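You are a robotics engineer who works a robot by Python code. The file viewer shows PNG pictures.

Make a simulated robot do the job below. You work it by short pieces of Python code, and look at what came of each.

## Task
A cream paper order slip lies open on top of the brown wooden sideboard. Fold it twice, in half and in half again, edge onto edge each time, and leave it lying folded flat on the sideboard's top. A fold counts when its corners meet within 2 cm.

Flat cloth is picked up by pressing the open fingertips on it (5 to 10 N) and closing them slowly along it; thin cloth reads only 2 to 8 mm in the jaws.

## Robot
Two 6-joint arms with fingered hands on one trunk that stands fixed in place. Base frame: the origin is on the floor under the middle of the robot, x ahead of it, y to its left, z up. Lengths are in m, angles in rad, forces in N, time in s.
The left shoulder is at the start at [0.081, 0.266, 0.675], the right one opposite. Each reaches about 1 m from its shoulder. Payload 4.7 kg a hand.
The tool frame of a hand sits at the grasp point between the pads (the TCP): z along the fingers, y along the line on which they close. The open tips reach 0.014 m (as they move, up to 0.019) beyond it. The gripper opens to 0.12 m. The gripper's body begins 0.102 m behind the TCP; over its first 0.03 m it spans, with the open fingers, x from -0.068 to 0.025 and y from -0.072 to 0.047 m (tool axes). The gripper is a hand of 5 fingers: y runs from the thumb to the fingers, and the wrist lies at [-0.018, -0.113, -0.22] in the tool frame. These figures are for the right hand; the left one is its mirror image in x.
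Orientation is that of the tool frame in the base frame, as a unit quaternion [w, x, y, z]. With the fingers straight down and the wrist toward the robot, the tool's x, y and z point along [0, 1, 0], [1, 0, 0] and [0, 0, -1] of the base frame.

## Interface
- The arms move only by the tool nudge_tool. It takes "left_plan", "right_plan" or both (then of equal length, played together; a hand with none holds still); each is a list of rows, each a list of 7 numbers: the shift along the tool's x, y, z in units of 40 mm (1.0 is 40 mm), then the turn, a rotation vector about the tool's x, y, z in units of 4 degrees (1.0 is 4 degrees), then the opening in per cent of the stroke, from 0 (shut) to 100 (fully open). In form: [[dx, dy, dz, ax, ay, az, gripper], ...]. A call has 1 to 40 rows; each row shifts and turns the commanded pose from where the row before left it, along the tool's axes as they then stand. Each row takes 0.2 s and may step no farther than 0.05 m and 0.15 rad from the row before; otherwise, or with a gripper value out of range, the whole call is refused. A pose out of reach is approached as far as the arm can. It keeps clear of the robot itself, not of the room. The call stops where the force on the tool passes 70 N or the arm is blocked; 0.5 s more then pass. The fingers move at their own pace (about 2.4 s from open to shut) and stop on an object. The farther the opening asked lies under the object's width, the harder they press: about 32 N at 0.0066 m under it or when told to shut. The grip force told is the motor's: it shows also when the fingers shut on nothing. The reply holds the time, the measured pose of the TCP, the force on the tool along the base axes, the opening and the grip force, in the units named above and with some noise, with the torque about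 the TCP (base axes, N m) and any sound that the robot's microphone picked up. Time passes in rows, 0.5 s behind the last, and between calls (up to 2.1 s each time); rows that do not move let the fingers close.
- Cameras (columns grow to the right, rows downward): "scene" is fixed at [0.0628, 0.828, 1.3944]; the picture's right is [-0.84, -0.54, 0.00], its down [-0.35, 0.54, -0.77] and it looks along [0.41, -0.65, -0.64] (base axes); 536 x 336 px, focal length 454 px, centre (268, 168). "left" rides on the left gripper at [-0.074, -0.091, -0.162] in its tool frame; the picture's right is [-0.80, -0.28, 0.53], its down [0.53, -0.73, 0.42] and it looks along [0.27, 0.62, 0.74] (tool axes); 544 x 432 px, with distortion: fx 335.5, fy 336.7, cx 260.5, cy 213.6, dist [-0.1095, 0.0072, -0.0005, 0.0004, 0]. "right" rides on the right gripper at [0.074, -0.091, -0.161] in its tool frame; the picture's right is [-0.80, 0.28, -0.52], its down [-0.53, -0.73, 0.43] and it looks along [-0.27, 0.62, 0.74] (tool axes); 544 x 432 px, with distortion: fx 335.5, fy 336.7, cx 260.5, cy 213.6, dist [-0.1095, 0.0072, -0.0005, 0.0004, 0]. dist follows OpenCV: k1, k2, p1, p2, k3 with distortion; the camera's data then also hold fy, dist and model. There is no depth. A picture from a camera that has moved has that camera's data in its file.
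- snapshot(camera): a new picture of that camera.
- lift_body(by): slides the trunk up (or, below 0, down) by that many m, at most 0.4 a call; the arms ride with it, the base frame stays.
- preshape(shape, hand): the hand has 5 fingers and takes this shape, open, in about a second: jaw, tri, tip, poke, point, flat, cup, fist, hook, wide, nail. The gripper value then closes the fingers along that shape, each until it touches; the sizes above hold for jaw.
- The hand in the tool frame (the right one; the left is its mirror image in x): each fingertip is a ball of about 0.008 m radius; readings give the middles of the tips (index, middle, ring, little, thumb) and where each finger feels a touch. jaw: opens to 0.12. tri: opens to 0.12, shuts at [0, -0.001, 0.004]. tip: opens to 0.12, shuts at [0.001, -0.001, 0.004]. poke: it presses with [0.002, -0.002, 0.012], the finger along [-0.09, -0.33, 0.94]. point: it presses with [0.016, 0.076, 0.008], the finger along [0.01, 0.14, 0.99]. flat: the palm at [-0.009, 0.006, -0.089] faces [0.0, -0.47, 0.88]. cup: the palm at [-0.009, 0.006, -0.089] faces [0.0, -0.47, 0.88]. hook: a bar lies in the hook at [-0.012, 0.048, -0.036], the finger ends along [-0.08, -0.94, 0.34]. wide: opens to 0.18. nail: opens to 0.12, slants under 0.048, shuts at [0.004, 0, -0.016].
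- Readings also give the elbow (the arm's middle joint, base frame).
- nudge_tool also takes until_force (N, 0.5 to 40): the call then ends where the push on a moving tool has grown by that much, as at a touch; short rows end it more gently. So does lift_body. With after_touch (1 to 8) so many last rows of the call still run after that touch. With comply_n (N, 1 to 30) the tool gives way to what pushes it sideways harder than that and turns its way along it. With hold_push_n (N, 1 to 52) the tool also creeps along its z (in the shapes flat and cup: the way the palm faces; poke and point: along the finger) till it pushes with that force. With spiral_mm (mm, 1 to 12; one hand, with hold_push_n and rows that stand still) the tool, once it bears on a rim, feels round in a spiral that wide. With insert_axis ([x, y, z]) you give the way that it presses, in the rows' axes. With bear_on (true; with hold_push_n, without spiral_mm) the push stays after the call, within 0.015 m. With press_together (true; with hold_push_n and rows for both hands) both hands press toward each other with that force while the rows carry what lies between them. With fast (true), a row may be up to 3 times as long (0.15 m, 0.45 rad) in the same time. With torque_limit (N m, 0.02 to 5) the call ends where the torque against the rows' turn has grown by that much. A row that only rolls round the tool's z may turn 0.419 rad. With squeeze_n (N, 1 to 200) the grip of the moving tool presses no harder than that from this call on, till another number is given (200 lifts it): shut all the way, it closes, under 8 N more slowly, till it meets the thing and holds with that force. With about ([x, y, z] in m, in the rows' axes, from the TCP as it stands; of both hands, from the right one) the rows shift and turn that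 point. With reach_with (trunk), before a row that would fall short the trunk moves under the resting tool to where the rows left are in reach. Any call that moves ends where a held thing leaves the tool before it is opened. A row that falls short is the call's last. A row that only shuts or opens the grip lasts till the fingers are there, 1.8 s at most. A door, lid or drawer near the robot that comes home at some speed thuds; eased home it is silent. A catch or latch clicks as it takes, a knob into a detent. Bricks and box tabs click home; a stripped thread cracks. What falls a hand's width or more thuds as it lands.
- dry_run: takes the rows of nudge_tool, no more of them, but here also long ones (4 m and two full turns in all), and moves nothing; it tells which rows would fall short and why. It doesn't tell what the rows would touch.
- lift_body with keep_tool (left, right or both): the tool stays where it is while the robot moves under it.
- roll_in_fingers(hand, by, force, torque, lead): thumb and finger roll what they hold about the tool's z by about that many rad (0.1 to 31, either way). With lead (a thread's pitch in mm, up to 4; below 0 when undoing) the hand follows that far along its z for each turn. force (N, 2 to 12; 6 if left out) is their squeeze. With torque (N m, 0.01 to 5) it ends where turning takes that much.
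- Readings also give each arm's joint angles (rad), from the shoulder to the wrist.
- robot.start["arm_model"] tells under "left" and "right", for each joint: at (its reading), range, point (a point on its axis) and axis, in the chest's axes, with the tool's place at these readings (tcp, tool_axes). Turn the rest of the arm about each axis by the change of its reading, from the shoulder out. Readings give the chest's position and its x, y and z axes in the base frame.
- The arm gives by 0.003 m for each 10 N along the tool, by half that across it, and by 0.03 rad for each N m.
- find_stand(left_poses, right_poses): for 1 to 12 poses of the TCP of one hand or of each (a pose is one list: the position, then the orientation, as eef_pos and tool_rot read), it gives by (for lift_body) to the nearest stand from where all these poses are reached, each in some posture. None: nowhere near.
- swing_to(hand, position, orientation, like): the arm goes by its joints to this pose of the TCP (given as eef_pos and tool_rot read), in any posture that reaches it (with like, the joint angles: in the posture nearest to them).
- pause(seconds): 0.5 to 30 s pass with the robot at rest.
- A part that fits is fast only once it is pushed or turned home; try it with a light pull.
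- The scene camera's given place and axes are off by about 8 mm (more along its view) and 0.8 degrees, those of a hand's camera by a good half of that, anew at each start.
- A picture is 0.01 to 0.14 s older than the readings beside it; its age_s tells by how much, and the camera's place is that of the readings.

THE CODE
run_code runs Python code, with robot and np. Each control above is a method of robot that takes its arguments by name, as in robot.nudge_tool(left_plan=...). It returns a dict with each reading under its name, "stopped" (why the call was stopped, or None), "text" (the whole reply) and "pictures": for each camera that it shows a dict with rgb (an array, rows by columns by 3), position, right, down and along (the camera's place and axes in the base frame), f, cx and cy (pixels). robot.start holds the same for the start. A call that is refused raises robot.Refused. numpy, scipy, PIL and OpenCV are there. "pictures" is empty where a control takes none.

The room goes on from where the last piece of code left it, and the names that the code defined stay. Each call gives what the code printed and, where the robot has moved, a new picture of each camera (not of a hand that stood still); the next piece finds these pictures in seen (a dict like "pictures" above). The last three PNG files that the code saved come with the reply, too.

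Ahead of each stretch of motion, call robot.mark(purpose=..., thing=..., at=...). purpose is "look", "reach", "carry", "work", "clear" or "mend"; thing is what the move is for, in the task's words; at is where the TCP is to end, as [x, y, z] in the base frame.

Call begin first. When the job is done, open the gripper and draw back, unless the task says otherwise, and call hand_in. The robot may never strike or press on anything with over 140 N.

Request:
begin()

```text
The code runs in /workdir/runs/start0.
t: 0.0
left_eef_pos: [0.3876, 0.4466, 0.9358]
left_tool_rot: [0.0, 0.708, 0.706, -0.001]
left_ft_force: [-0.9, -0.3, -0.7]
left_ft_torque: [-0.02, -0.02, 0.02]
left_finger_gap: 0.1197
left_grasp_force: 0.1
left_shape: jaw
left_fingertips: [[-0.0069, 0.0691, 0.0034], [0.013, 0.0683, 0.0055], [0.0326, 0.0693, 0.0006], [0.0512, 0.0663, -0.0222], [0.0003, -0.0694, 0.0032]]
left_joint angles: [0.501, 2.543, 0.0, 1.682, 2.47, -1.318, 0.215]
left_elbow: [-0.0183, 0.5128, 1.0165]
right_eef_pos: [0.713, 0.0456, 0.9361]
right_tool_rot: [0.0, 0.707, 0.707, -0.001]
right_ft_force: [0.1, 0.2, 0.1]
right_ft_torque: [0.0, 0.02, -0.04]
right_finger_gap: 0.1199
right_grasp_force: 0.0
right_shape: jaw
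right_fingertips: [[0.0074, 0.068, 0.0046], [-0.0134, 0.0679, 0.0054], [-0.0332, 0.0689, 0.0004], [-0.0509, 0.0669, -0.0224], [0.0, -0.0696, 0.0027]]
right_joint angles: [2.093, 0.108, 0.0, 0.62, 0.227, -1.991, 0.473]
right_elbow: [0.4365, -0.108, 0.9051]
trunk travel left (down, up): [-0.149, 0.791]
chest position: [0.0027, 0.0011, 0.6717]
chest axes: [[1.0, 0.0, -0.0031], [0.0, 1.0, -0.0022], [0.0031, 0.0022, 1.0]]
at 0 s; pictures: scene, right, left
```

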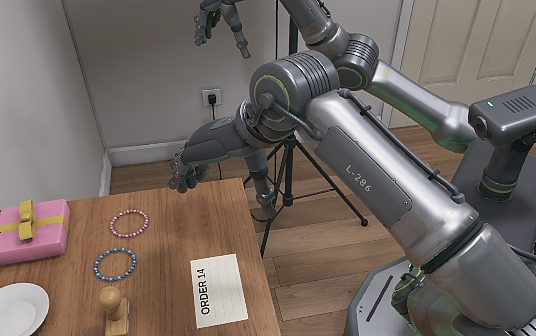

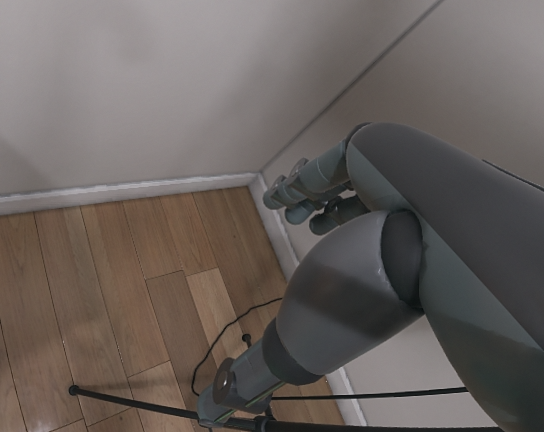

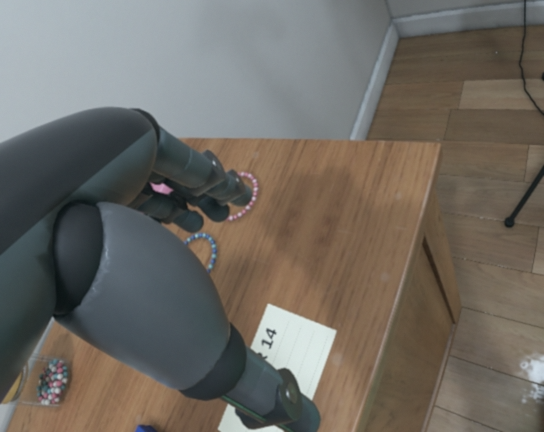

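```python
from PIL import Image
import cv2, os
st=robot.start
print(st.keys())
for k,v in st['pictures'].items():
    print(k,{a:(np.round(b,4).tolist() if a!='rgb' and not isinstance(b,str) else (b.shape if a=='rgb' else b)) for a,b in v.items()})
print(st['arm_model'])
def save(pic,name,scale=2,box=None):
    im=Image.fromarray(pic['rgb'])
    if box: im=im.crop(box)
    im=im.resize((int(im.width*scale),int(im.height*scale)),Image.BICUBIC)
    im.save(name)
save(st['pictures']['scene'],'scene.png',3)
save(st['pictures']['left'],'left.png',2.5)
print(os.getcwd())
```

```text
dict_keys(['stopped', 'text', 't', 'left_eef_pos', 'left_tool_rot', 'left_ft_force', 'left_ft_torque', 'left_finger_gap', 'left_grasp_force', 'left_shape', 'left_fingertips', 'left_joint angles', 'left_elbow', 'right_eef_pos', 'right_tool_rot', 'right_ft_force', 'right_ft_torque', 'right_finger_gap', 'right_grasp_force', 'right_shape', 'right_fingertips', 'right_joint angles', 'right_elbow', 'trunk travel left (down, up)', 'chest position', 'chest axes', 'pictures', 'arm_model'])
scene {'position': [0.0628, 0.828, 1.3944], 'right': [-0.8415, -0.5403, 0.0], 'down': [-0.3469, 0.5402, -0.7667], 'along': [0.4143, -0.6451, -0.642], 'f': 454.5, 'cx': 268.0, 'cy': 168.0, 'age_s': 0.093, 'rgb': (336, 536, 3)}
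right {'position': [0.6233, 0.1204, 1.0997], 'right': [0.2806, -0.8031, 0.5257], 'down': [-0.7317, -0.5335, -0.4244], 'along': [0.6212, -0.2656, -0.7373], 'f': 335.5, 'cx': 260.5, 'cy': 213.6, 'fy': 336.7, 'dist': [-0.1095, 0.0072, -0.0005, 0.0004, 0.0], 'model': 'radial', 'age_s': 0.097, 'rgb': (432, 544, 3)}
left {'position': [0.2955, 0.3726, 1.0978], 'right': [-0.2812, -0.8037, -0.5243], 'down': [-0.733, 0.5325, -0.4232], 'along': [0.6193, 0.2654, -0.7389], 'f': 335.5, 'cx': 260.5, 'cy': 213.6, 'fy': 336.7, 'dist': [-0.1095, 0.0072, -0.0005, 0.0004, 0.0], 'model': 'radial', 'age_s': 0.111, 'rgb': (432, 544, 3)}
{'left': {'at': [0.50073, 2.54329, 0.0, 1.6832, 2.46999, -1.31807, 0.21398], 'range': [[-1.15192, 2.96706], [-0.40143, 2.56563], [0.0, 0.0], [0.03491, 2.51327], [-2.86234, 2.86234], [-2.00713, 2.00713], [-3.00197, 3.00197]], 'point': [[0.0679, 0.1898, 0.001], [0.0786, 0.2646, 0.0038], [0.04, 0.3394, 0.1003], [-0.0217, 0.5094, 0.3404], [0.0661, 0.506, 0.4053], [0.2665, 0.46, 0.4882], [0.2999, 0.4601, 0.4444]], 'axis': [[0.0009, -0.9547, -0.2976], [0.8758, -0.1428, 0.461], [0.0, 0.0, 0.0], [0.3769, 0.799, -0.4686], [-0.9041, 0.2075, -0.3735], [-0.1699, -0.9767, -0.1313], [-0.6057, -0.0016, 0.7957]], 'slides': [False, False, False, False, False, False, False], 'tcp': [0.381, 0.4426, 0.2684], 'tool_axes': [[0.0009, 1.0, 0.0027], [1.0, -0.0009, 0.0049], [0.0049, 0.0027, -1.0]]}, 'right': {'at': [2.09317, 0.10838, 0.0, 0.62046, 0.22637, -1.99107, 0.47264], 'range': [[-1.15192, 2.96706], [-0.40143, 2.56563], [0.0, 0.0], [0.03491, 2.51327], [-2.86234, 2.86234], [-2.00713, 2.00713], [-3.00197, 3.00197]], 'point': [[0.0679, -0.1927, 0.0001], [0.0871, -0.2585, 0.032], [0.196, -0.2167, 0.0852], [0.4336, -0.1111, 0.236], [0.5045, -0.0686, 0.3074], [0.5931, 0.023, 0.4889], [0.6264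, 0.0231, 0.4451]], 'axis': [[-0.0009, -0.956, 0.2935], [0.5016, -0.2543, -0.8269], [0.0, 0.0, 0.0], [0.1639, -0.9106, 0.3795], [0.3995, 0.413, 0.8184], [0.3621, -0.8913, 0.2729], [0.6059, 0.0026, -0.7955]], 'slides': [False, False, False, False, False, False, False], 'tcp': [0.7076, 0.0415, 0.2692], 'tool_axes': [[0.0001, 1.0, 0.0033], [1.0, -0.0001, 0.0051], [0.0051, 0.0033, -1.0]]}}
/workdir/runs/start0
at 0 s; pictures: scene.png, left.png
```

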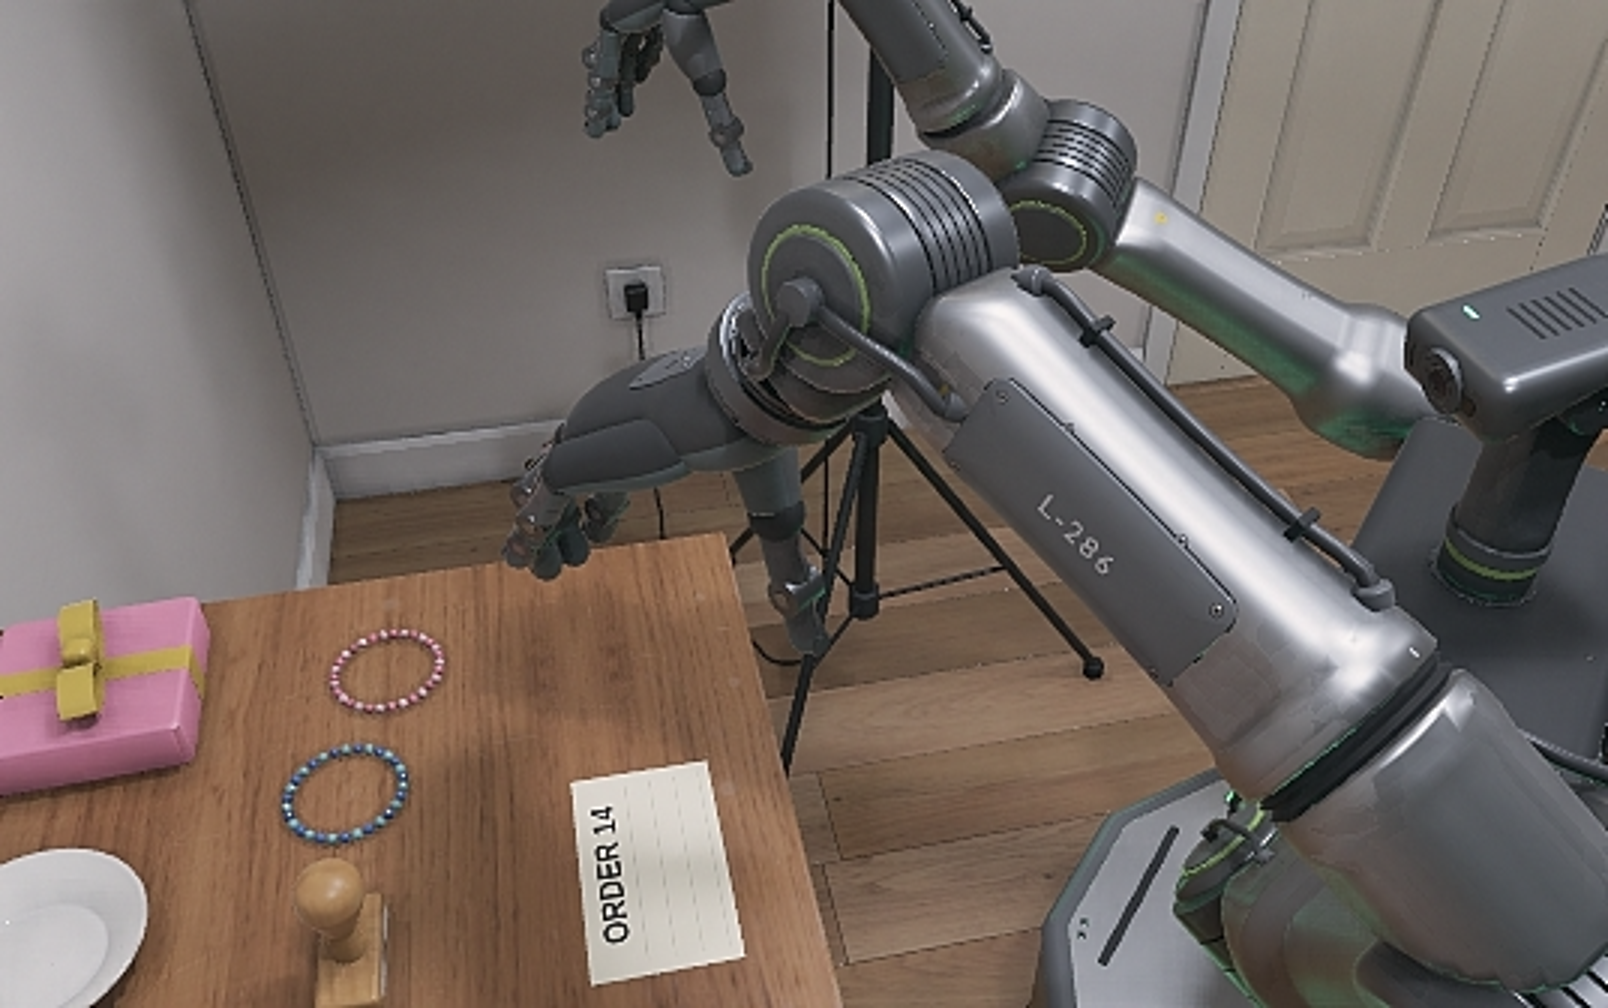

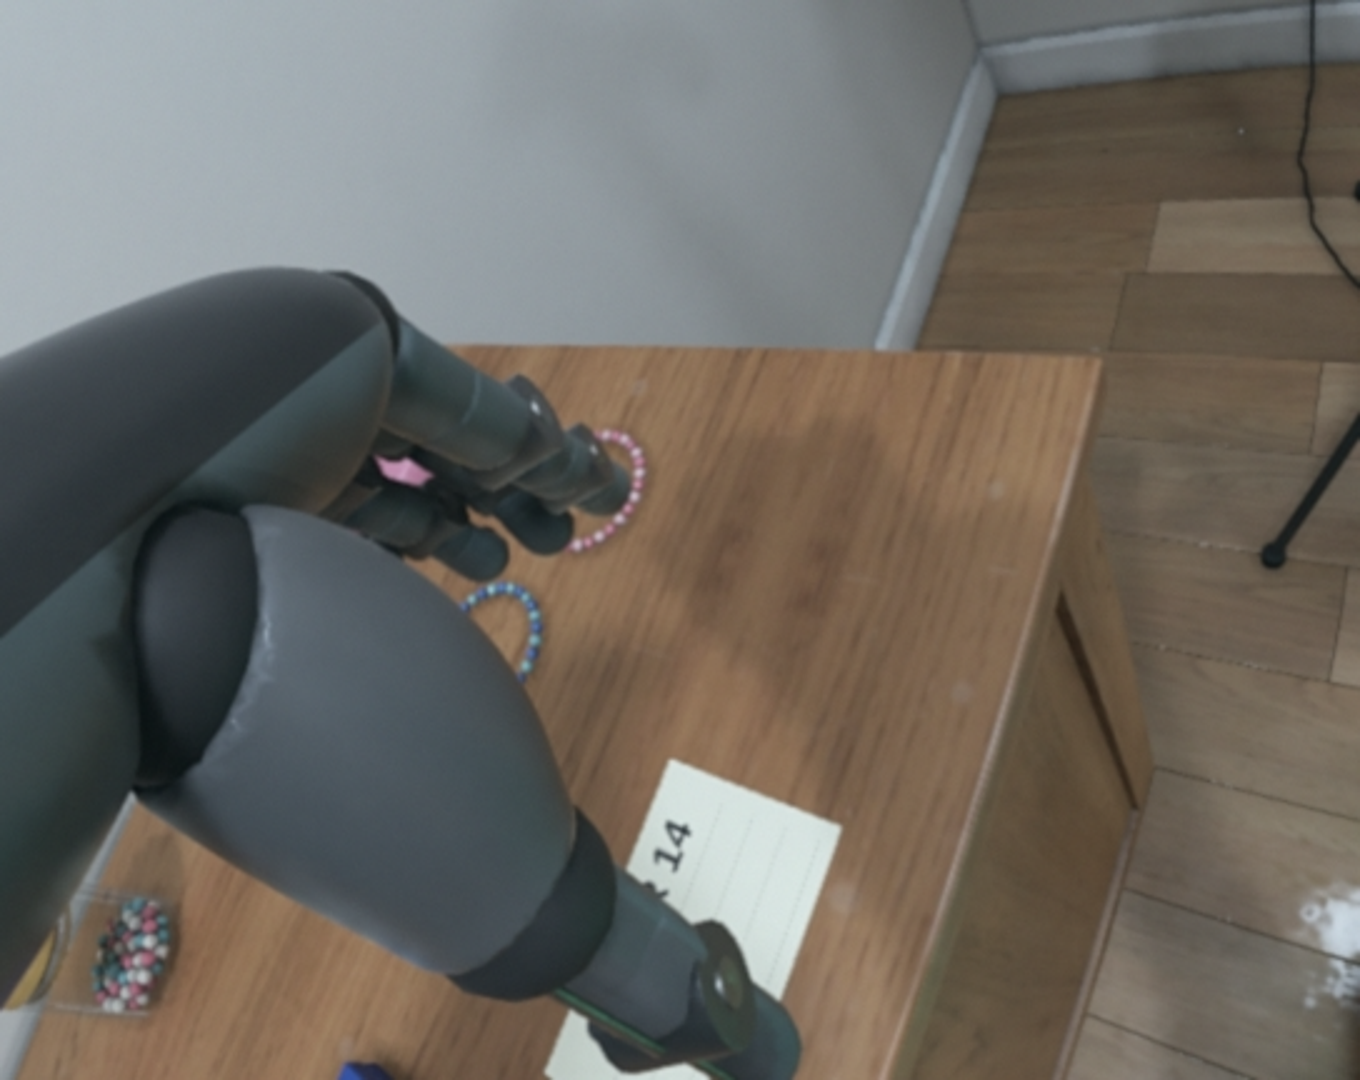

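```python
from scipy.spatial.transform import Rotation as Rot
def ray(p,u,v):
    if 'dist' in p:
        K=np.array([[p['f'],0,p['cx']],[0,p['fy'],p['cy']],[0,0,1.]])
        x,y=cv2.undistortPoints(np.array([[[u,v]]],float),K,np.array(p['dist'],float))[0,0]
    else:
        x=(u-p['cx'])/p['f'];y=(v-p['cy'])/p['f']
    d=np.array(p['along'])+x*np.array(p['right'])+y*np.array(p['down'])
    return np.array(p['position'],float),d/np.linalg.norm(d)
def proj(p,P):
    d=np.array(P,float)-np.array(p['position'])
    x,y,z=d@np.array(p['right']),d@np.array(p['down']),d@np.array(p['along'])
    x/=z;y/=z
    if 'dist' in p:
        k1,k2,p1,p2,k3=p['dist'];r2=x*x+y*y
        s=1+k1*r2+k2*r2*r2+k3*r2**3
        x,y=x*s+2*p1*x*y+p2*(r2+2*x*x),y*s+p1*(r2+2*y*y)+2*p2*x*y
    return np.array([p['cx']+p['f']*x,p['cy']+p.get('fy',p['f'])*y])
def onz(p,u,v,z):
    o,d=ray(p,u,v);return o+d*(z-o[2])/d[2]
def tri(*rays):
    A=np.zeros((3,3));b=np.zeros(3)
    for o,d in rays:
        M=np.eye(3)-np.outer(d,d);A+=M;b+=M@o
    P=np.linalg.solve(A,b)
    return P,[np.linalg.norm(np.cross(P-o,d)) for o,d in rays]
np.set_printoptions(precision=4,suppress=True,linewidth=150)
S0=st['pictures']['scene'];L0=st['pictures']['left']
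def px(u,v,s): return (u+0.5)/s-0.5,(v+0.5)/s-0.5
for n,a,b in [('TL',(571,783),(672,759)),('TR',(706,762),(842,826)),('BL',(592,985),(545,1075)),('corner',(724,533),(1103,357))]:
    print(n,tri(ray(S0,*px(*a,3)),ray(L0,*px(*b,2.5))))
save(S0,'scene.png',8,(170,235,290,336))
save(L0,'left.png',6,(200,280,400,432))
```

```text
TL (array([0.4289, 0.5016, 0.8067]), [np.float64(0.005879197393457105), np.float64(0.0058791973934567525)])
TR (array([0.3766, 0.4491, 0.8031]), [np.float64(0.005129248993264515), np.float64(0.005129248993264551)])
BL (array([0.3393, 0.5912, 0.8104]), [np.float64(0.004854947699698412), np.float64(0.0048549476996983905)])
corner (array([0.4876, 0.2768, 0.7956]), [np.float64(0.007029566809307674), np.float64(0.007029566809307764)])
at 0 s; pictures: scene.png, left.png
```

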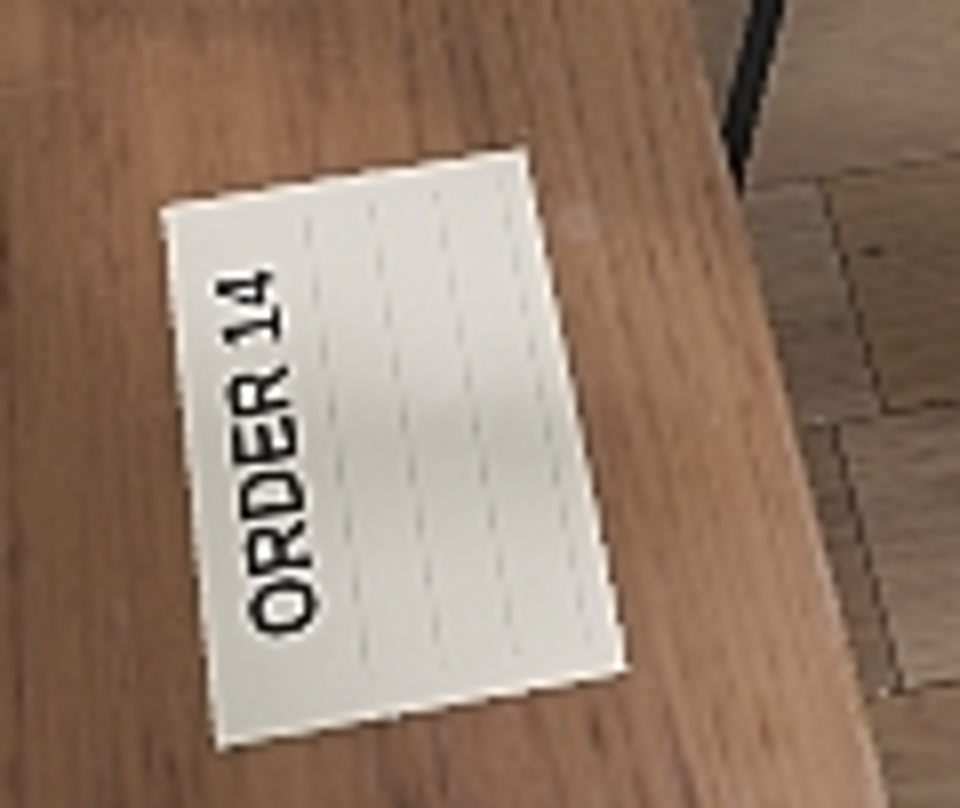

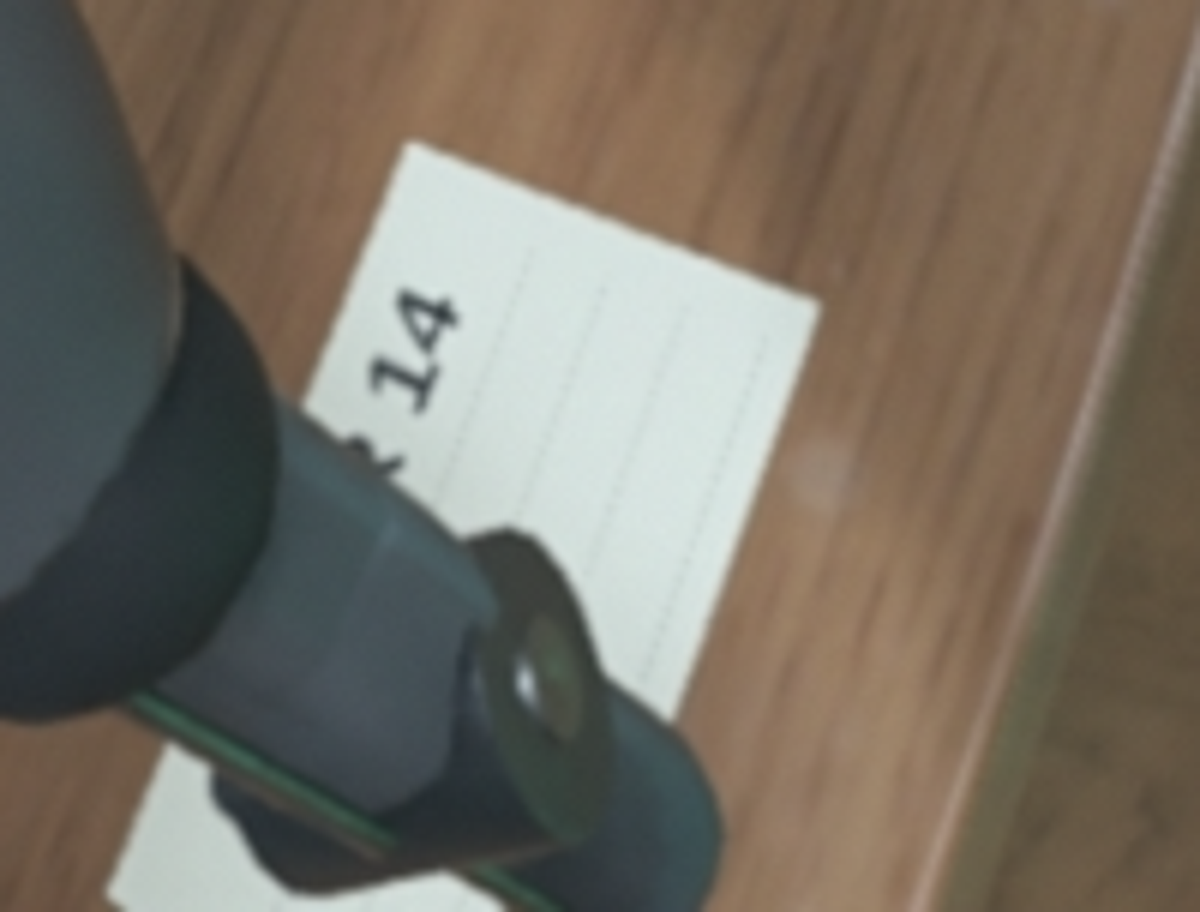

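```python
sc={'TL':(161,210),'TR':(526,149),'BR':(629,671),'BL':(217,750)}
lc={'TL':(409,140),'TR':(822,301),'BL':(106,893)}
for z in (0.79,0.80,0.81):
    print('z',z)
    C={k:onz(S0,*(np.array(px(*v,8))+(170,235)),z) for k,v in sc.items()}
    D={k:onz(L0,*(np.array(px(*v,6))+(200,280)),z) for k,v in lc.items()}
    print(C);print(D)
    n=np.linalg.norm
    print(n(C['TL']-C['TR']),n(C['BL']-C['BR']),n(C['TL']-C['BL']),n(C['TR']-C['BR']),'|',n(D['TL']-D['TR']),n(D['TL']-D['BL']))
    print('edge scene',[onz(S0,*px(*p,3),z) for p in [(724,533),(783,775),(838,1005),(210,603)]])
    print('edge left',[onz(L0,*px(*p,2.5),z) for p in [(1103,357),(1010,700),(893,1075),(460,346)]])
z=.8
for nme,p in {'pink':(388,670),'blue':(345,793),'stampbase':(352,990),'plate':(50,940),'gift':(190,760)}.items(): print(nme,onz(S0,*px(*p,3),z))
print('bluething',onz(L0,*px(360,1075,2.5),z),'box',onz(L0,*px(120,1000,2.5),z))
```

```text
z 0.79
{'TL': array([0.4325, 0.4937, 0.79  ]), 'TR': array([0.378 , 0.4395, 0.79  ]), 'BR': array([0.2896, 0.5293, 0.79  ]), 'BL': array([0.3436, 0.5831, 0.79  ])}
{'TL': array([0.4442, 0.5117, 0.79  ]), 'TR': array([0.3859, 0.454 , 0.79  ]), 'BL': array([0.3488, 0.6095, 0.79  ])}
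0.07680549606519564 0.07623344917033334 0.12600450026647392 0.1259789000969288 | 0.08200957909460777 0.13659876970836904
edge scene [array([0.4829, 0.2749, 0.79  ]), array([0.3363, 0.4249, 0.79  ]), array([0.2374, 0.5268, 0.79  ]), array([0.7188, 0.5068, 0.79  ])]
edge left [array([0.4997, 0.2741, 0.79  ]), array([0.3973, 0.3787, 0.79  ]), array([0.3041, 0.472 , 0.79  ]), array([0.7976, 0.5678, 0.79  ])]
z 0.8
{'TL': array([0.4264, 0.4992, 0.8   ]), 'TR': array([0.3728, 0.446 , 0.8   ]), 'BR': array([0.2859, 0.5342, 0.8   ]), 'BL': array([0.339 , 0.5871, 0.8   ])}
{'TL': array([0.4394, 0.5072, 0.8   ]), 'TR': array([0.383 , 0.4514, 0.8   ]), 'BL': array([0.347 , 0.6018, 0.8   ])}
0.0755347234631904 0.07497214127539073 0.12391971369687625 0.1238945370906923 | 0.07934520030660874 0.13216086296020899
edge scene [array([0.4759, 0.2841, 0.8   ]), array([0.3318, 0.4316, 0.8   ]), array([0.2345, 0.5318, 0.8   ]), array([0.7079, 0.5121, 0.8   ])]
edge left [array([0.4931, 0.2773, 0.8   ]), array([0.394 , 0.3785, 0.8   ]), array([0.3038, 0.4688, 0.8   ]), array([0.7812, 0.5615, 0.8   ])]
z 0.81
{'TL': array([0.4203, 0.5048, 0.81  ]), 'TR': array([0.3676, 0.4524, 0.81  ]), 'BR': array([0.2821, 0.5392, 0.81  ]), 'BL': array([0.3343, 0.5912, 0.81  ])}
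{'TL': array([0.4345, 0.5027, 0.81  ]), 'TR': array([0.38  , 0.4487, 0.81  ]), 'BL': array([0.3453, 0.5941, 0.81  ])}
0.0742639508611852 0.07371083338044811 0.12183492712727893 0.12181017408445588 | 0.07668082151860985 0.12772295621204885
edge scene [array([0.469 , 0.2932, 0.81  ]), array([0.3272, 0.4383, 0.81  ]), array([0.2316, 0.5367, 0.81  ]), array([0.6971, 0.5174, 0.81  ])]
edge left [array([0.4864, 0.2805, 0.81  ]), array([0.3907, 0.3783, 0.81  ]), array([0.3035, 0.4655, 0.81  ]), array([0.7649, 0.5551, 0.81  ])]
pink [0.5722 0.4927 0.8   ]
blue [0.5248 0.5702 0.8   ]
stampbase [0.4335 0.6503 0.8   ]
plate [0.5787 0.7116 0.8   ]
gift [0.6145 0.6007 0.8   ]
bluething [0.3743 0.7048 0.8   ] box [0.4702 0.9153 0.8   ]
at 0 s; pictures: none, as the robot has not moved
```

```python
from scipy.optimize import least_squares
AM=st['arm_model']
def q2R(q): return Rot.from_quat([q[1],q[2],q[3],q[0]]).as_matrix()
def R2q(R):
    x,y,z,w=Rot.from_matrix(R).as_quat();return [w,x,y,z]
CH0=np.array(st['chest position']);CA0=np.array(st['chest axes']).T
def fk(hand,q,ch=None,pts=False):
    m=AM[hand];R=np.eye(3);t=np.zeros(3);P=[]
    ch=CH0 if ch is None else ch
    for i in range(7):
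        p=np.array(m['point'][i]);P.append(ch+CA0@(R@p+t))
        if i==2: continue
        a=np.array(m['axis'][i]);a/=np.linalg.norm(a)
        Ri=Rot.from_rotvec(a*(q[i]-m['at'][i])).as_matrix()
        t=t+R@(p-Ri@p);R=R@Ri
    pos=ch+CA0@(R@np.array(m['tcp'])+t);RR=CA0@R@np.array(m['tool_axes']).T
    return (pos,RR,np.array(P)) if pts else (pos,RR)
idx=[0,1,3,4,5,6]
def ik(hand,pos,R,q0,up=0.):
    rg=np.array(AM[hand]['range'])[idx];ch=CH0+[0,0,up]
    def f(x):
        q=np.zeros(7);q[idx]=x;p,RR=fk(hand,q,ch)
        return np.r_[p-pos,0.2*Rot.from_matrix(RR@R.T).as_rotvec()]
    x0=np.clip(np.array(q0)[idx],rg[:,0]+1e-4,rg[:,1]-1e-4)
    s=least_squares(f,x0,bounds=(rg[:,0],rg[:,1]),max_nfev=60)
    q=np.zeros(7);q[idx]=s.x
    return q,np.linalg.norm(s.fun),min((s.x-rg[:,0]).min(),(rg[:,1]-s.x).min())
def allik(hand,pos,R,up,n=10,seed=0):
    rs=np.random.RandomState(seed);rg=np.array(AM[hand]['range']);out=[]
    for k in range(n):
        q0=np.array(AM[hand]['at']) if k==0 else rs.uniform(rg[:,0],rg[:,1])
        q,e,m=ik(hand,pos,R,q0,up)
        if e<1e-3 and not any(np.abs(q-o[0]).max()<0.05 for o in out): out.append((q,m))
    return out
print(fk('left',st['left_joint angles'],pts=True));print(fk('right',st['right_joint angles'],pts=True))
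def Rdown(yaw,pitch=0,roll=0):
    # yaw: heading of tool y (deg); pitch about tool x, roll about tool y
    a=np.radians(yaw);y=np.array([np.cos(a),np.sin(a),0]);z=np.array([0,0,-1.]);x=np.cross(y,z)
    return np.c_[x,y,z]@Rot.from_euler('x',pitch,degrees=True).as_matrix()@Rot.from_euler('y',roll,degrees=True).as_matrix()
import time;t0=time.time()
Pc=np.array([0.355,0.522,0.83])
for up in (0,0.2,0.4,0.6):
    for yaw in (-45,45,135,-135):
        for h in ('left','right'):
            s=allik(h,Pc,Rdown(yaw),up,6)
            print(up,yaw,h,[(np.round(q,2).tolist(),round(m,2)) for q,m in s])
print(time.time()-t0)
```

```text
(array([0.3847, 0.4444, 0.9384]), array([[-0.0002,  1.    ,  0.003 ],
       [ 1.    ,  0.0003, -0.0008],
       [-0.0008,  0.003 , -1.    ]]), array([[ 0.0706,  0.1909,  0.6721],
       [ 0.0813,  0.2657,  0.6747],
       [ 0.043 ,  0.3408,  0.7711],
       [-0.018 ,  0.5114,  1.011 ],
       [ 0.07  ,  0.5082,  1.0757],
       [ 0.2705,  0.4625,  1.1584],
       [ 0.3039,  0.4625,  1.1145]]))
(array([0.7111, 0.0435, 0.9383]), array([[-0.0002,  1.    ,  0.0011],
       [ 1.    ,  0.0002,  0.0013],
       [ 0.0013,  0.0011, -1.    ]]), array([[ 0.0706, -0.1916,  0.672 ],
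       [ 0.0899, -0.2573,  0.704 ],
       [ 0.199 , -0.2154,  0.7567],
       [ 0.437 , -0.1094,  0.9065],
       [ 0.5082, -0.0667,  0.9775],
       [ 0.5975,  0.0254,  1.1584],
       [ 0.6306,  0.0254,  1.1145]]))
0 -45 left []
0 -45 right []
0 45 left [([0.79, 2.16, 0.0, 2.05, 1.82, -1.82, 1.25], np.float64(0.19)), ([0.79, 2.16, 0.0, 2.05, -1.32, 1.82, -1.89], np.float64(0.19))]
0 45 right []
0 135 left []
0 135 right []
0 -135 left []
0 -135 right []
0.2 -45 left []
0.2 -45 right []
0.2 45 left []
0.2 45 right []
0.2 135 left []
0.2 135 right []
0.2 -135 left [([-0.21, 2.27, 0.0, 1.78, 2.72, -1.67, -2.31], np.float64(0.14)), ([-0.21, 2.27, 0.0, 1.78, -0.42, 1.67, 0.83], np.float64(0.3))]
0.2 -135 right []
0.4 -45 left []
0.4 -45 right []
0.4 45 left []
0.4 45 right []
0.4 135 left []
0.4 135 right []
0.4 -135 left [([0.16, 1.35, 0.0, 1.91, 2.06, -1.98, -1.76], np.float64(0.03)), ([0.16, 1.35, 0.0, 1.91, -1.08, 1.98, 1.38], np.float64(0.03))]
0.4 -135 right []
0.6 -45 left [([-0.46, 1.27, 0.0, 1.99, 1.59, -0.75, -0.76], np.float64(0.53)), ([-0.46, 1.27, 0.0, 1.99, -1.55, 0.75, 2.38], np.float64(0.53))]
0.6 -45 right []
0.6 45 left [([-0.36, 0.86, 0.0, 2.38, 0.22, -1.56, 1.22], np.float64(0.14))]
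0.6 45 right []
0.6 135 left []
0.6 135 right []
0.6 -135 left []
0.6 -135 right []
24.489639282226562
at 0 s; pictures: none, as the robot has not moved
```

```python
def rod(a,t):
    K=np.array([[0,-a[2],a[1]],[a[2],0,-a[0]],[-a[1],a[0],0]]);return np.eye(3)+np.sin(t)*K+(1-np.cos(t))*K@K
class Arm:
    def __init__(s,h):
        m=AM[h];s.h=h;s.at=np.array(m['at']);s.rg=np.array(m['range']);s.P=np.array(m['point'])
        s.A=np.array([np.array(a)/max(np.linalg.norm(a),1e-9) for a in m['axis']])
        s.T=np.array(m['tool_axes']).T;u_,_,v_=np.linalg.svd(s.T);s.T=u_@v_;s.tcp=np.array(m['tcp']);s.w=s.T.T@(s.P[5]-s.tcp)
    def wp(s,x):
        R=np.eye(3);t=np.zeros(3);ax=[];pp=[]
        for i,d in zip((0,1,3),x):
            ax.append(R@s.A[i]);pp.append(R@s.P[i]+t)
            Ri=rod(s.A[i],d-s.at[i]);t=t+R@(s.P[i]-Ri@s.P[i]);R=R@Ri
        w=R@s.P[5]+t
        return w,np.array([np.cross(a,w-p) for a,p in zip(ax,pp)]).T,R
    def pos_ik(s,W,seeds):
        out=[]
        for x in seeds:
            x=np.array(x,float)
            for it in range(25):
                w,J,R=s.wp(x);e=W-w
                if e@e<1e-9:break
                d=J.T@np.linalg.solve(J@J.T+1e-4*np.eye(3),e);x+=d/max(1,np.abs(d).max()/0.5)
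            if e@e<1e-8:
                x=(x+np.pi)%(2*np.pi)-np.pi
                if not any(np.abs(x-o[0]).max()<0.02 for o in out): out.append((x,R))
        return out
    def ik(s,pos,R,up,seeds=None,tol=0.0):
        Rc=CA0.T@R;pc=CA0.T@(np.array(pos)-CH0-[0,0,up]);W=pc+Rc@s.w
        seeds=seeds or [(0.5,2.3,1.7),(-0.4,1.0,2.0),(2,0.3,1.0),(1,1,1.5)]
        res=[]
        for x,R3 in s.pos_ik(W,seeds):
            M=R3.T@Rc@s.T.T;a,b,c=s.A[4],s.A[5],s.A[6]
            # a.(Rb c)=a.(M c)
            k=a@M@c;cp=c-b*(b@c);A_=a@cp;B_=a@np.cross(b,c);k-= (a@b)*(b@c);r=np.hypot(A_,B_)
            for sg in (1,-1):
                t5=np.arctan2(B_,A_)+sg*np.arccos(np.clip(k/r,-1,1))
                Rb=rod(b,t5);p1=Rb@c;p2=M@c;p1=p1-a*(a@p1);p2=p2-a*(a@p2)
                t4=np.arctan2(a@np.cross(p1,p2),p1@p2);Rr=(rod(a,t4)@Rb).T@M
                t6=Rot.from_matrix(Rr).as_rotvec()@c
                q=np.r_[x[0],x[1],0,x[2],(s.at[4:]+[t4,t5,t6]+np.pi)%(2*np.pi)-np.pi]
                mg=min((q-s.rg[:,0])[idx].min(),(s.rg[:,1]-q)[idx].min())
                if mg>-tol: res.append((q,mg))
        return sorted(res,key=lambda r:-r[1])
LA=Arm('left');RA=Arm('right');print(LA.w,RA.w)
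t0=time.time()
yaws=list(range(-180,180,15))
for pitch in (0,-45):
  print('pitch',pitch,'wrist',Rdown(0,pitch)@LA.w)
  print('    ',' '.join('%4d'%y for y in yaws))
  for up in (-0.14,0,0.1,0.2,0.3,0.4,0.5,0.6,0.7):
    row=[]
    for yaw in yaws:
        r=LA.ik(Pc,Rdown(yaw,pitch),up,tol=0.6);row.append('%4d'%(r[0][1]*100) if r else '   .')
    print('%4.2f'%up,' '.join(row))
print(time.time()-t0)
R0=st['pictures']['right']
print('hub',tri(ray(S0,*px(863,603,3)),ray(R0,262,423)),tri(ray(S0,*px(868,425,3)),ray(R0,262,423)),'foot',onz(S0,*px(1093,668,3),0),onz(R0,74,390,0),onz(L0,510,222,0))
```

```text
[ 0.0179 -0.1134 -0.2203] [-0.0178 -0.1134 -0.2203]
pitch 0 wrist [-0.1134  0.0179  0.2203]
     -180 -165 -150 -135 -120 -105  -90  -75  -60  -45  -30  -15    0   15   30   45   60   75   90  105  120  135  150  165
-0.14  -49  -56  -58  -55  -46  -32  -16    0   10   14   16   15   12    8    1   -5  -12  -18  -22  -26  -28  -28  -28  -40
0.00  -13  -16  -15  -10   -2    7   18    .    .    .    .    .    .    .    .   18   20    6   -3  -10  -13  -15  -15  -13
0.10   -1    3    8   11   17    .    .    .    .    .    .    .    .    .    .    .    .   22   12    1   -4   -7   -7   -5
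0.20    2    8   17  -12   31    .    .    .    .    .    .    .    .    .    .    .    .    .   12    7    0   -4   -4   -2
0.30  -52  -37  -20   24   44    .    .    .    .    .    .    .    .    .    .    .    .   -5  -48    .    .  -10  -10   -7
0.40  -15   -8    0    2   27   59    .    .    .    .    .    .    .    .    .    .   -8  -25  -11  -20    .    .    .    .
0.50  -31  -25  -21   -1   20   44   60   55   48    .    .    .    .    8    4   -2   -3  -24  -38  -42  -44  -43  -40  -36
0.60  -46  -38  -22   -5   14   35   58   67   60   52   44   35   27   21   16   13   13    0  -18  -34  -47  -57  -56  -51
0.70  -36  -28  -16   -2   13   31   51   72   79   71   63   55   48   42   38   36   36   28   11   -4  -19  -30  -37  -39
pitch -45 wrist [-0.236   0.0179  0.0756]
     -180 -165 -150 -135 -120 -105  -90  -75  -60  -45  -30  -15    0   15   30   45   60   75   90  105  120  135  150  165
-0.14  -11  -17  -21  -21  -16   -4   12    .    .    .    .    .    .    .    .   13  -14  -33  -18   -2    4    5    1   -4
0.00  -22  -26  -26  -21  -11    4    .    .    .    .    .    .    .    .    .    .  -10  -29  -28  -11   -6   -7  -11  -17
0.10  -31  -36  -34  -25  -11    7    .    .    .    .    .    .    .    .    .    .  -31  -37  -26  -13  -12  -16  -23  -30
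0.20  -34  -48  -42  -30  -12   10    .    .    .    .    .    .    .    .    .  -49    .  -39  -16  -11  -16  -25  -35  -43
0.30    .    .  -53  -13  -16    9   37    .    .    .    .    .    .    .    .  -38  -42  -29  -12   -6  -19  -34  -48  -52
0.40    .    .    .  -38  -23    2   32   63   31    .    .    .    .   -7  -19  -25  -22  -12    1    1  -20  -42    .    .
0.50    .    .    .  -56  -33   -7   21   53   65   46   32   25   26   13    4    0    2   10   21    8  -18  -44    .    .
0.60    .    .    .    .  -41  -18    8   38   70   64   52   44   41   39   31   28   30   36   40   14  -14  -42    .    .
0.70  -59  -48    .    .    .    .   -6   21   52   79   66   57   52   51   54   58   47   40   40   19   -8  -32  -50  -59
7.58247447013855
hub (array([ 0.8221, -0.5944, -0.1346]), [np.float64(0.04021471216367819), np.float64(0.04021471216367827)]) (array([ 0.7127, -0.3021,  0.4231]), [np.float64(0.011782682436456028), np.float64(0.011782682436455971)]) foot [ 0.4336 -0.4923  0.    ] [0.6571 0.0475 0.    ] [0.6487 0.0343 0.    ]
at 0 s; pictures: none, as the robot has not moved
```

```python
def track(arm,poses,q0):
    out=[];q=np.array(q0)
    for p,R,up in poses:
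        r=arm.ik(p,R,up,seeds=[(q[0],q[1],q[3])],tol=1.0)
        if not r: out.append(None);continue
        r.sort(key=lambda t:np.abs(t[0]-q).max());q=r[0][0];out.append((q,r[0][1]))
    return out
ups=np.arange(0,0.71,0.05)
for arm,h in ((LA,'left'),(RA,'right')):
    p=np.array(st[h+'_eef_pos']);R=q2R(st[h+'_tool_rot'])
    for up,o in zip(ups,track(arm,[(p,R,u_) for u_ in ups],st[h+'_joint angles'])):
        print(h,round(up,2),None if o is None else (np.round(o[0],2),round(o[1],2),fk(h,o[0],CH0+[0,0,up],True)[2][3]))
U=np.array([-0.7,0.714,0]);U/=np.linalg.norm(U);V=np.array([U[1],-U[0],0]);Z=np.array([0,0,1.])
# right hand poke reach
for up in (0.5,0.55,0.6,0.65,0.7):
    best=[]
    for yaw in range(30,136,15):
        for pitch in (0,-15,-30,-45):
            for roll in (-30,0,30):
                r=RA.ik(Pc-0.03*U,Rdown(yaw,pitch,roll),up,seeds=[(1,0.0,0.8),(0.5,-0.2,0.8)])
                if r: best.append((round(float(r[0][1]),2),yaw,pitch,roll))
    print(up,sorted(best)[::-1][:10])
print(robot.find_stand(left_poses=[list(Pc)+R2q(Rdown(y,p)) for y in(-45,45) for p in (0,-45)]))
```

```text
left 0.0 (array([ 0.49,  2.54,  0.  ,  1.68,  2.47, -1.32,  0.21]), np.float64(0.03), array([-0.0151,  0.5128,  1.0107]))
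left 0.05 (array([ 0.59,  2.4 ,  0.  ,  1.85,  2.31, -1.3 ,  0.37]), np.float64(0.16), array([-0.01  ,  0.5586,  1.0235]))
left 0.1 (array([ 0.72,  2.2 ,  0.  ,  2.  ,  2.11, -1.39,  0.56]), np.float64(0.37), array([0.0196, 0.6148, 1.0151]))
left 0.15 None
left 0.2 None
left 0.25 None
left 0.3 None
left 0.35 None
left 0.4 None
left 0.45 None
left 0.5 None
left 0.55 (array([-0.36,  1.64,  0.  ,  2.55,  0.72, -0.97,  1.18]), np.float64(-0.03), array([0.0583, 0.6935, 1.2482]))
left 0.6 (array([-0.31,  1.31,  0.  ,  2.5 ,  0.7 , -1.15,  0.9 ]), np.float64(0.01), array([0.0254, 0.6778, 1.1619]))
left 0.65 (array([-0.32,  1.08,  0.  ,  2.44,  0.63, -1.2 ,  0.7 ]), np.float64(0.08), array([-0.    ,  0.6416,  1.1274]))
left 0.7 (array([-0.34,  0.91,  0.  ,  2.35,  0.56, -1.18,  0.53]), np.float64(0.16), array([-0.0219,  0.5995,  1.1185]))
right 0.0 (array([ 2.1 ,  0.1 ,  0.  ,  0.6 ,  0.22, -1.98,  0.47]), np.float64(0.03), array([ 0.4355, -0.1074,  0.9077]))
right 0.05 (array([ 1.93,  0.07,  0.  ,  0.88,  0.19, -2.09,  0.5 ]), np.float64(-0.08), array([ 0.4685, -0.1111,  0.8907]))
right 0.1 (array([ 1.8 ,  0.02,  0.  ,  1.06,  0.14, -2.14,  0.51]), np.float64(-0.14), array([ 0.4849, -0.1105,  0.8829]))
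right 0.15 (array([ 1.68, -0.02,  0.  ,  1.2 ,  0.07, -2.17,  0.5 ]), np.float64(-0.16), array([ 0.4916, -0.1075,  0.8787]))
right 0.2 (array([ 1.57, -0.07,  0.  ,  1.31, -0.  , -2.17,  0.47]), np.float64(-0.17), array([ 0.4906, -0.1028,  0.8768]))
right 0.25 (array([ 1.46, -0.12,  0.  ,  1.39, -0.08, -2.16,  0.44]), np.float64(-0.15), array([ 0.483 , -0.0969,  0.8772]))
right 0.3 (array([ 1.35, -0.18,  0.  ,  1.46, -0.16, -2.12,  0.39]), np.float64(-0.11), array([ 0.4694, -0.0903,  0.8804]))
right 0.35 (array([ 1.24, -0.23,  0.  ,  1.51, -0.24, -2.06,  0.35]), np.float64(-0.05), array([ 0.4508, -0.0835,  0.887 ]))
right 0.4 (array([ 1.13, -0.28,  0.  ,  1.53, -0.31, -1.99,  0.31]), np.float64(0.02), array([ 0.4284, -0.0771,  0.898 ]))
right 0.45 (array([ 1.03, -0.32,  0.  ,  1.55, -0.36, -1.9 ,  0.28]), np.float64(0.08), array([ 0.4037, -0.0716,  0.9138]))
right 0.5 (array([ 0.93, -0.36,  0.  ,  1.54, -0.41, -1.8 ,  0.26]), np.float64(0.04), array([ 0.3785, -0.0675,  0.9348]))
right 0.55 (array([ 0.84, -0.38,  0.  ,  1.52, -0.44, -1.69,  0.25]), np.float64(0.02), array([ 0.3545, -0.0654,  0.9607]))
right 0.6 (array([ 0.76, -0.4 ,  0.  ,  1.48, -0.46, -1.57,  0.25]), np.float64(-0.0), array([ 0.3331, -0.0655,  0.991 ]))
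right 0.65 (array([ 0.69, -0.41,  0.  ,  1.42, -0.47, -1.46,  0.26]), np.float64(-0.01), array([ 0.3155, -0.0679,  1.0252]))
right 0.7 (array([ 0.63, -0.41,  0.  ,  1.34, -0.48, -1.34,  0.28]), np.float64(-0.01), array([ 0.3026, -0.0727,  1.0629]))
0.5 []
0.55 []
0.6 []
0.65 []
0.7 []
{'stopped': None, 'text': 'by: 0.6', 'by': 0.6, 'pictures': {}}
at 0 s; pictures: scene
```

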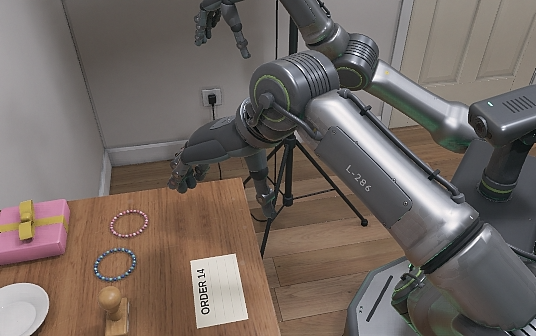

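```python
t0=time.time()
for up in (-0.14,0,0.1,0.2,0.3,0.4):
    best=[]
    for yaw in range(0,150,15):
        for pitch in (0,-20,-40,-55):
            for roll in (-40,0,40):
                r=RA.ik(Pc-0.03*U,Rdown(yaw,pitch,roll),up,seeds=[(2,0.0,0.6)])
                if r: best.append((round(float(r[0][1]),2),yaw,pitch,roll))
    print(up,sorted(best)[::-1][:8])
print(time.time()-t0)
for roll in (-30,30):
  print('roll',roll,'wrist',Rdown(0,0,roll)@LA.w)
  print('    ',' '.join('%4d'%y for y in yaws))
  for up in (-0.14,0,0.1,0.2,0.3,0.4,0.5,0.6,0.7):
    row=[]
    for yaw in yaws:
        r=LA.ik(Pc,Rdown(yaw,0,roll),up,tol=0.6);row.append('%4d'%(r[0][1]*100) if r else '   .')
    print('%4.2f'%up,' '.join(row))
```

```text
-0.14 [(0.11, 135, -20, -40), (0.11, 30, 0, 40), (0.1, 105, -40, 0), (0.1, 60, -20, 40), (0.07, 15, 0, 40), (0.06, 120, -20, -40), (0.06, 75, -40, 40), (0.05, 90, -40, 0)]
0 []
0.1 []
0.2 []
0.3 []
0.4 []
7.254694700241089
roll -30 wrist [-0.1134  0.1256  0.1818]
     -180 -165 -150 -135 -120 -105  -90  -75  -60  -45  -30  -15    0   15   30   45   60   75   90  105  120  135  150  165
-0.14  -36  -39  -50  -56    .    .  -59  -44  -25   -3   16    7   34   29   26   31   23    8   -4  -16  -25  -32  -35  -36
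0.00  -28  -26  -22  -20  -22  -19  -12    0   14    .    .    .    .    .    .    .    .    .   -1   10   -8  -20  -26  -29
0.10  -26  -23  -18  -12   -5    4   11   21    .    .    .    .    .    .    .    .    .    .    .    2    2  -14  -23  -26
0.20  -29  -25  -20  -13  -46  -31   18   38    .    .    .    .    .    .    .    .    .    .    .    .    .  -17  -26  -30
0.30  -37  -33  -26  -58  -43  -25   11   24    .    .    .    .    .    .    .    .    .    .    .  -23    .    .  -38  -40
0.40  -50  -44    .    .  -44  -13   -1   24   56   57    .    .    .    .    .    .    .    .  -25  -21  -41    .    .    .
0.50    .    .    .    .  -35  -25   -4   19   47   68   59   43    .    .    .   10    0   -8  -11  -21  -41  -55    .    .
0.60    .    .    .  -54  -41  -24   -5   16   39   66   83   69   57   49   38   27   18   12   10   11   -2  -21  -40  -57
0.70  -42  -48  -47  -40  -29  -16   -1   16   36   59   84   81   70   62   58   50   43   38   36   37   28    7  -12  -29
roll 30 wrist [-0.1134 -0.0947  0.1997]
     -180 -165 -150 -135 -120 -105  -90  -75  -60  -45  -30  -15    0   15   30   45   60   75   90  105  120  135  150  165
-0.14    .    .  -52  -32  -10   10   26   30   30   24   16    5   -4  -14  -22  -28  -31  -33  -33  -31  -35  -49  -56    .
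0.00  -30  -23  -12   -8    .    .    .    .    .    .    .    .   29   15   -1  -13  -19  -23  -23  -22  -18  -19  -27  -31
0.10   -7   -3    .    .    .    .    .    .    .    .    .    .    .    .   14   -3  -13  -18  -19  -17  -13   -8   -3   -7
0.20   16   16    .    .    .    .    .    .    .    .    .    .    .    .   -2   -1  -13  -18  -19  -17  -13   -7    .    9
0.30   16   33    .    .    .    .    .    .    .    .    .    .    .    .  -45    .    .  -28  -27  -24  -19    .    .  -47
0.40  -24    2   34    .    .    .    .    .    .    .    .    .  -19  -20  -22    .    .    .  -41  -37    .    .    .   -8
0.50  -26   -3   23   54   63   45    .    .    .    .    1   -5   -9   -8  -17  -34  -49    .  -56  -51  -45  -38  -31  -23
0.60  -27   -7   15   40   68   67   57   47   36   26   18   12   10   11   15    0  -17  -33  -48    .    .  -51  -45  -44
0.70  -22   -6   12   33   57   82   73   66   58   49   42   37   35   35   39   31   12   -6  -22  -34  -42  -45  -41  -33
at 0 s; pictures: none, as the robot has not moved
```

```python
ups=np.arange(0,0.69,0.04)
def mm(arm,p,R,q0):
    tr=track(arm,[(p,R,u_) for u_ in ups],q0)
    if any(o is None for o in tr): return -9,9
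    Q=np.array([o[0] for o in tr])
    return min(o[1] for o in tr),np.abs(np.diff(Q,axis=0)).max()
t0=time.time()
for yaw in (0,-20,-45):
  for x in (0.44,0.48,0.52,0.56):
    print(yaw,x,[(y,)+tuple(np.round(mm(LA,np.array([x,y,0.936]),Rdown(yaw),st['left_joint angles']),2).tolist()) for y in (0.35,0.40,0.45)])
print(time.time()-t0)
for pitch in (0,-15,-25):
    print(pitch,[((x,y),)+tuple(np.round(mm(RA,np.array([x,y,0.936]),Rdown(0,pitch),st['right_joint angles']),2).tolist()) for x,y in ((0.713,0.046),(0.713,0.02),(0.70,0.0))])
```

```text
0 0.44 [(0.35, -9, 9), (0.4, -0.5, 3.14), (0.45, -9, 9)]
0 0.48 [(0.35, -9, 9), (0.4, -0.54, 3.11), (0.45, -0.38, 3.12)]
0 0.52 [(0.35, -9, 9), (0.4, -9, 9), (0.45, -0.44, 3.11)]
0 0.56 [(0.35, -9, 9), (0.4, -9, 9), (0.45, -0.48, 3.06)]
-20 0.44 [(0.35, -0.56, 0.75), (0.4, -9, 9), (0.45, -9, 9)]
-20 0.48 [(0.35, -9, 9), (0.4, -0.44, 0.95), (0.45, -9, 9)]
-20 0.52 [(0.35, -9, 9), (0.4, -0.48, 0.41), (0.45, -0.36, 0.17)]
-20 0.56 [(0.35, -9, 9), (0.4, -0.52, 2.87), (0.45, -0.41, 2.77)]
-45 0.44 [(0.35, -0.47, 1.23), (0.4, -9, 9), (0.45, -9, 9)]
-45 0.48 [(0.35, -0.51, 0.66), (0.4, -0.38, 0.73), (0.45, -0.28, 2.56)]
-45 0.52 [(0.35, -0.55, 0.37), (0.4, -0.43, 0.37), (0.45, -0.33, 0.37)]
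-45 0.56 [(0.35, -9, 9), (0.4, -0.48, 0.25), (0.45, -0.39, 0.24)]
2.325951337814331
0 [((0.713, 0.046), -0.17, 0.23), ((0.713, 0.02), -0.2, 0.2), ((0.7, 0.0), -0.26, 0.17)]
-15 [((0.713, 0.046), -0.13, 0.13), ((0.713, 0.02), -0.12, 0.13), ((0.7, 0.0), -0.18, 0.12)]
-25 [((0.713, 0.046), -0.21, 0.11), ((0.713, 0.02), -0.16, 0.11), ((0.7, 0.0), -0.16, 0.11)]
at 0 s; pictures: none, as the robot has not moved
```

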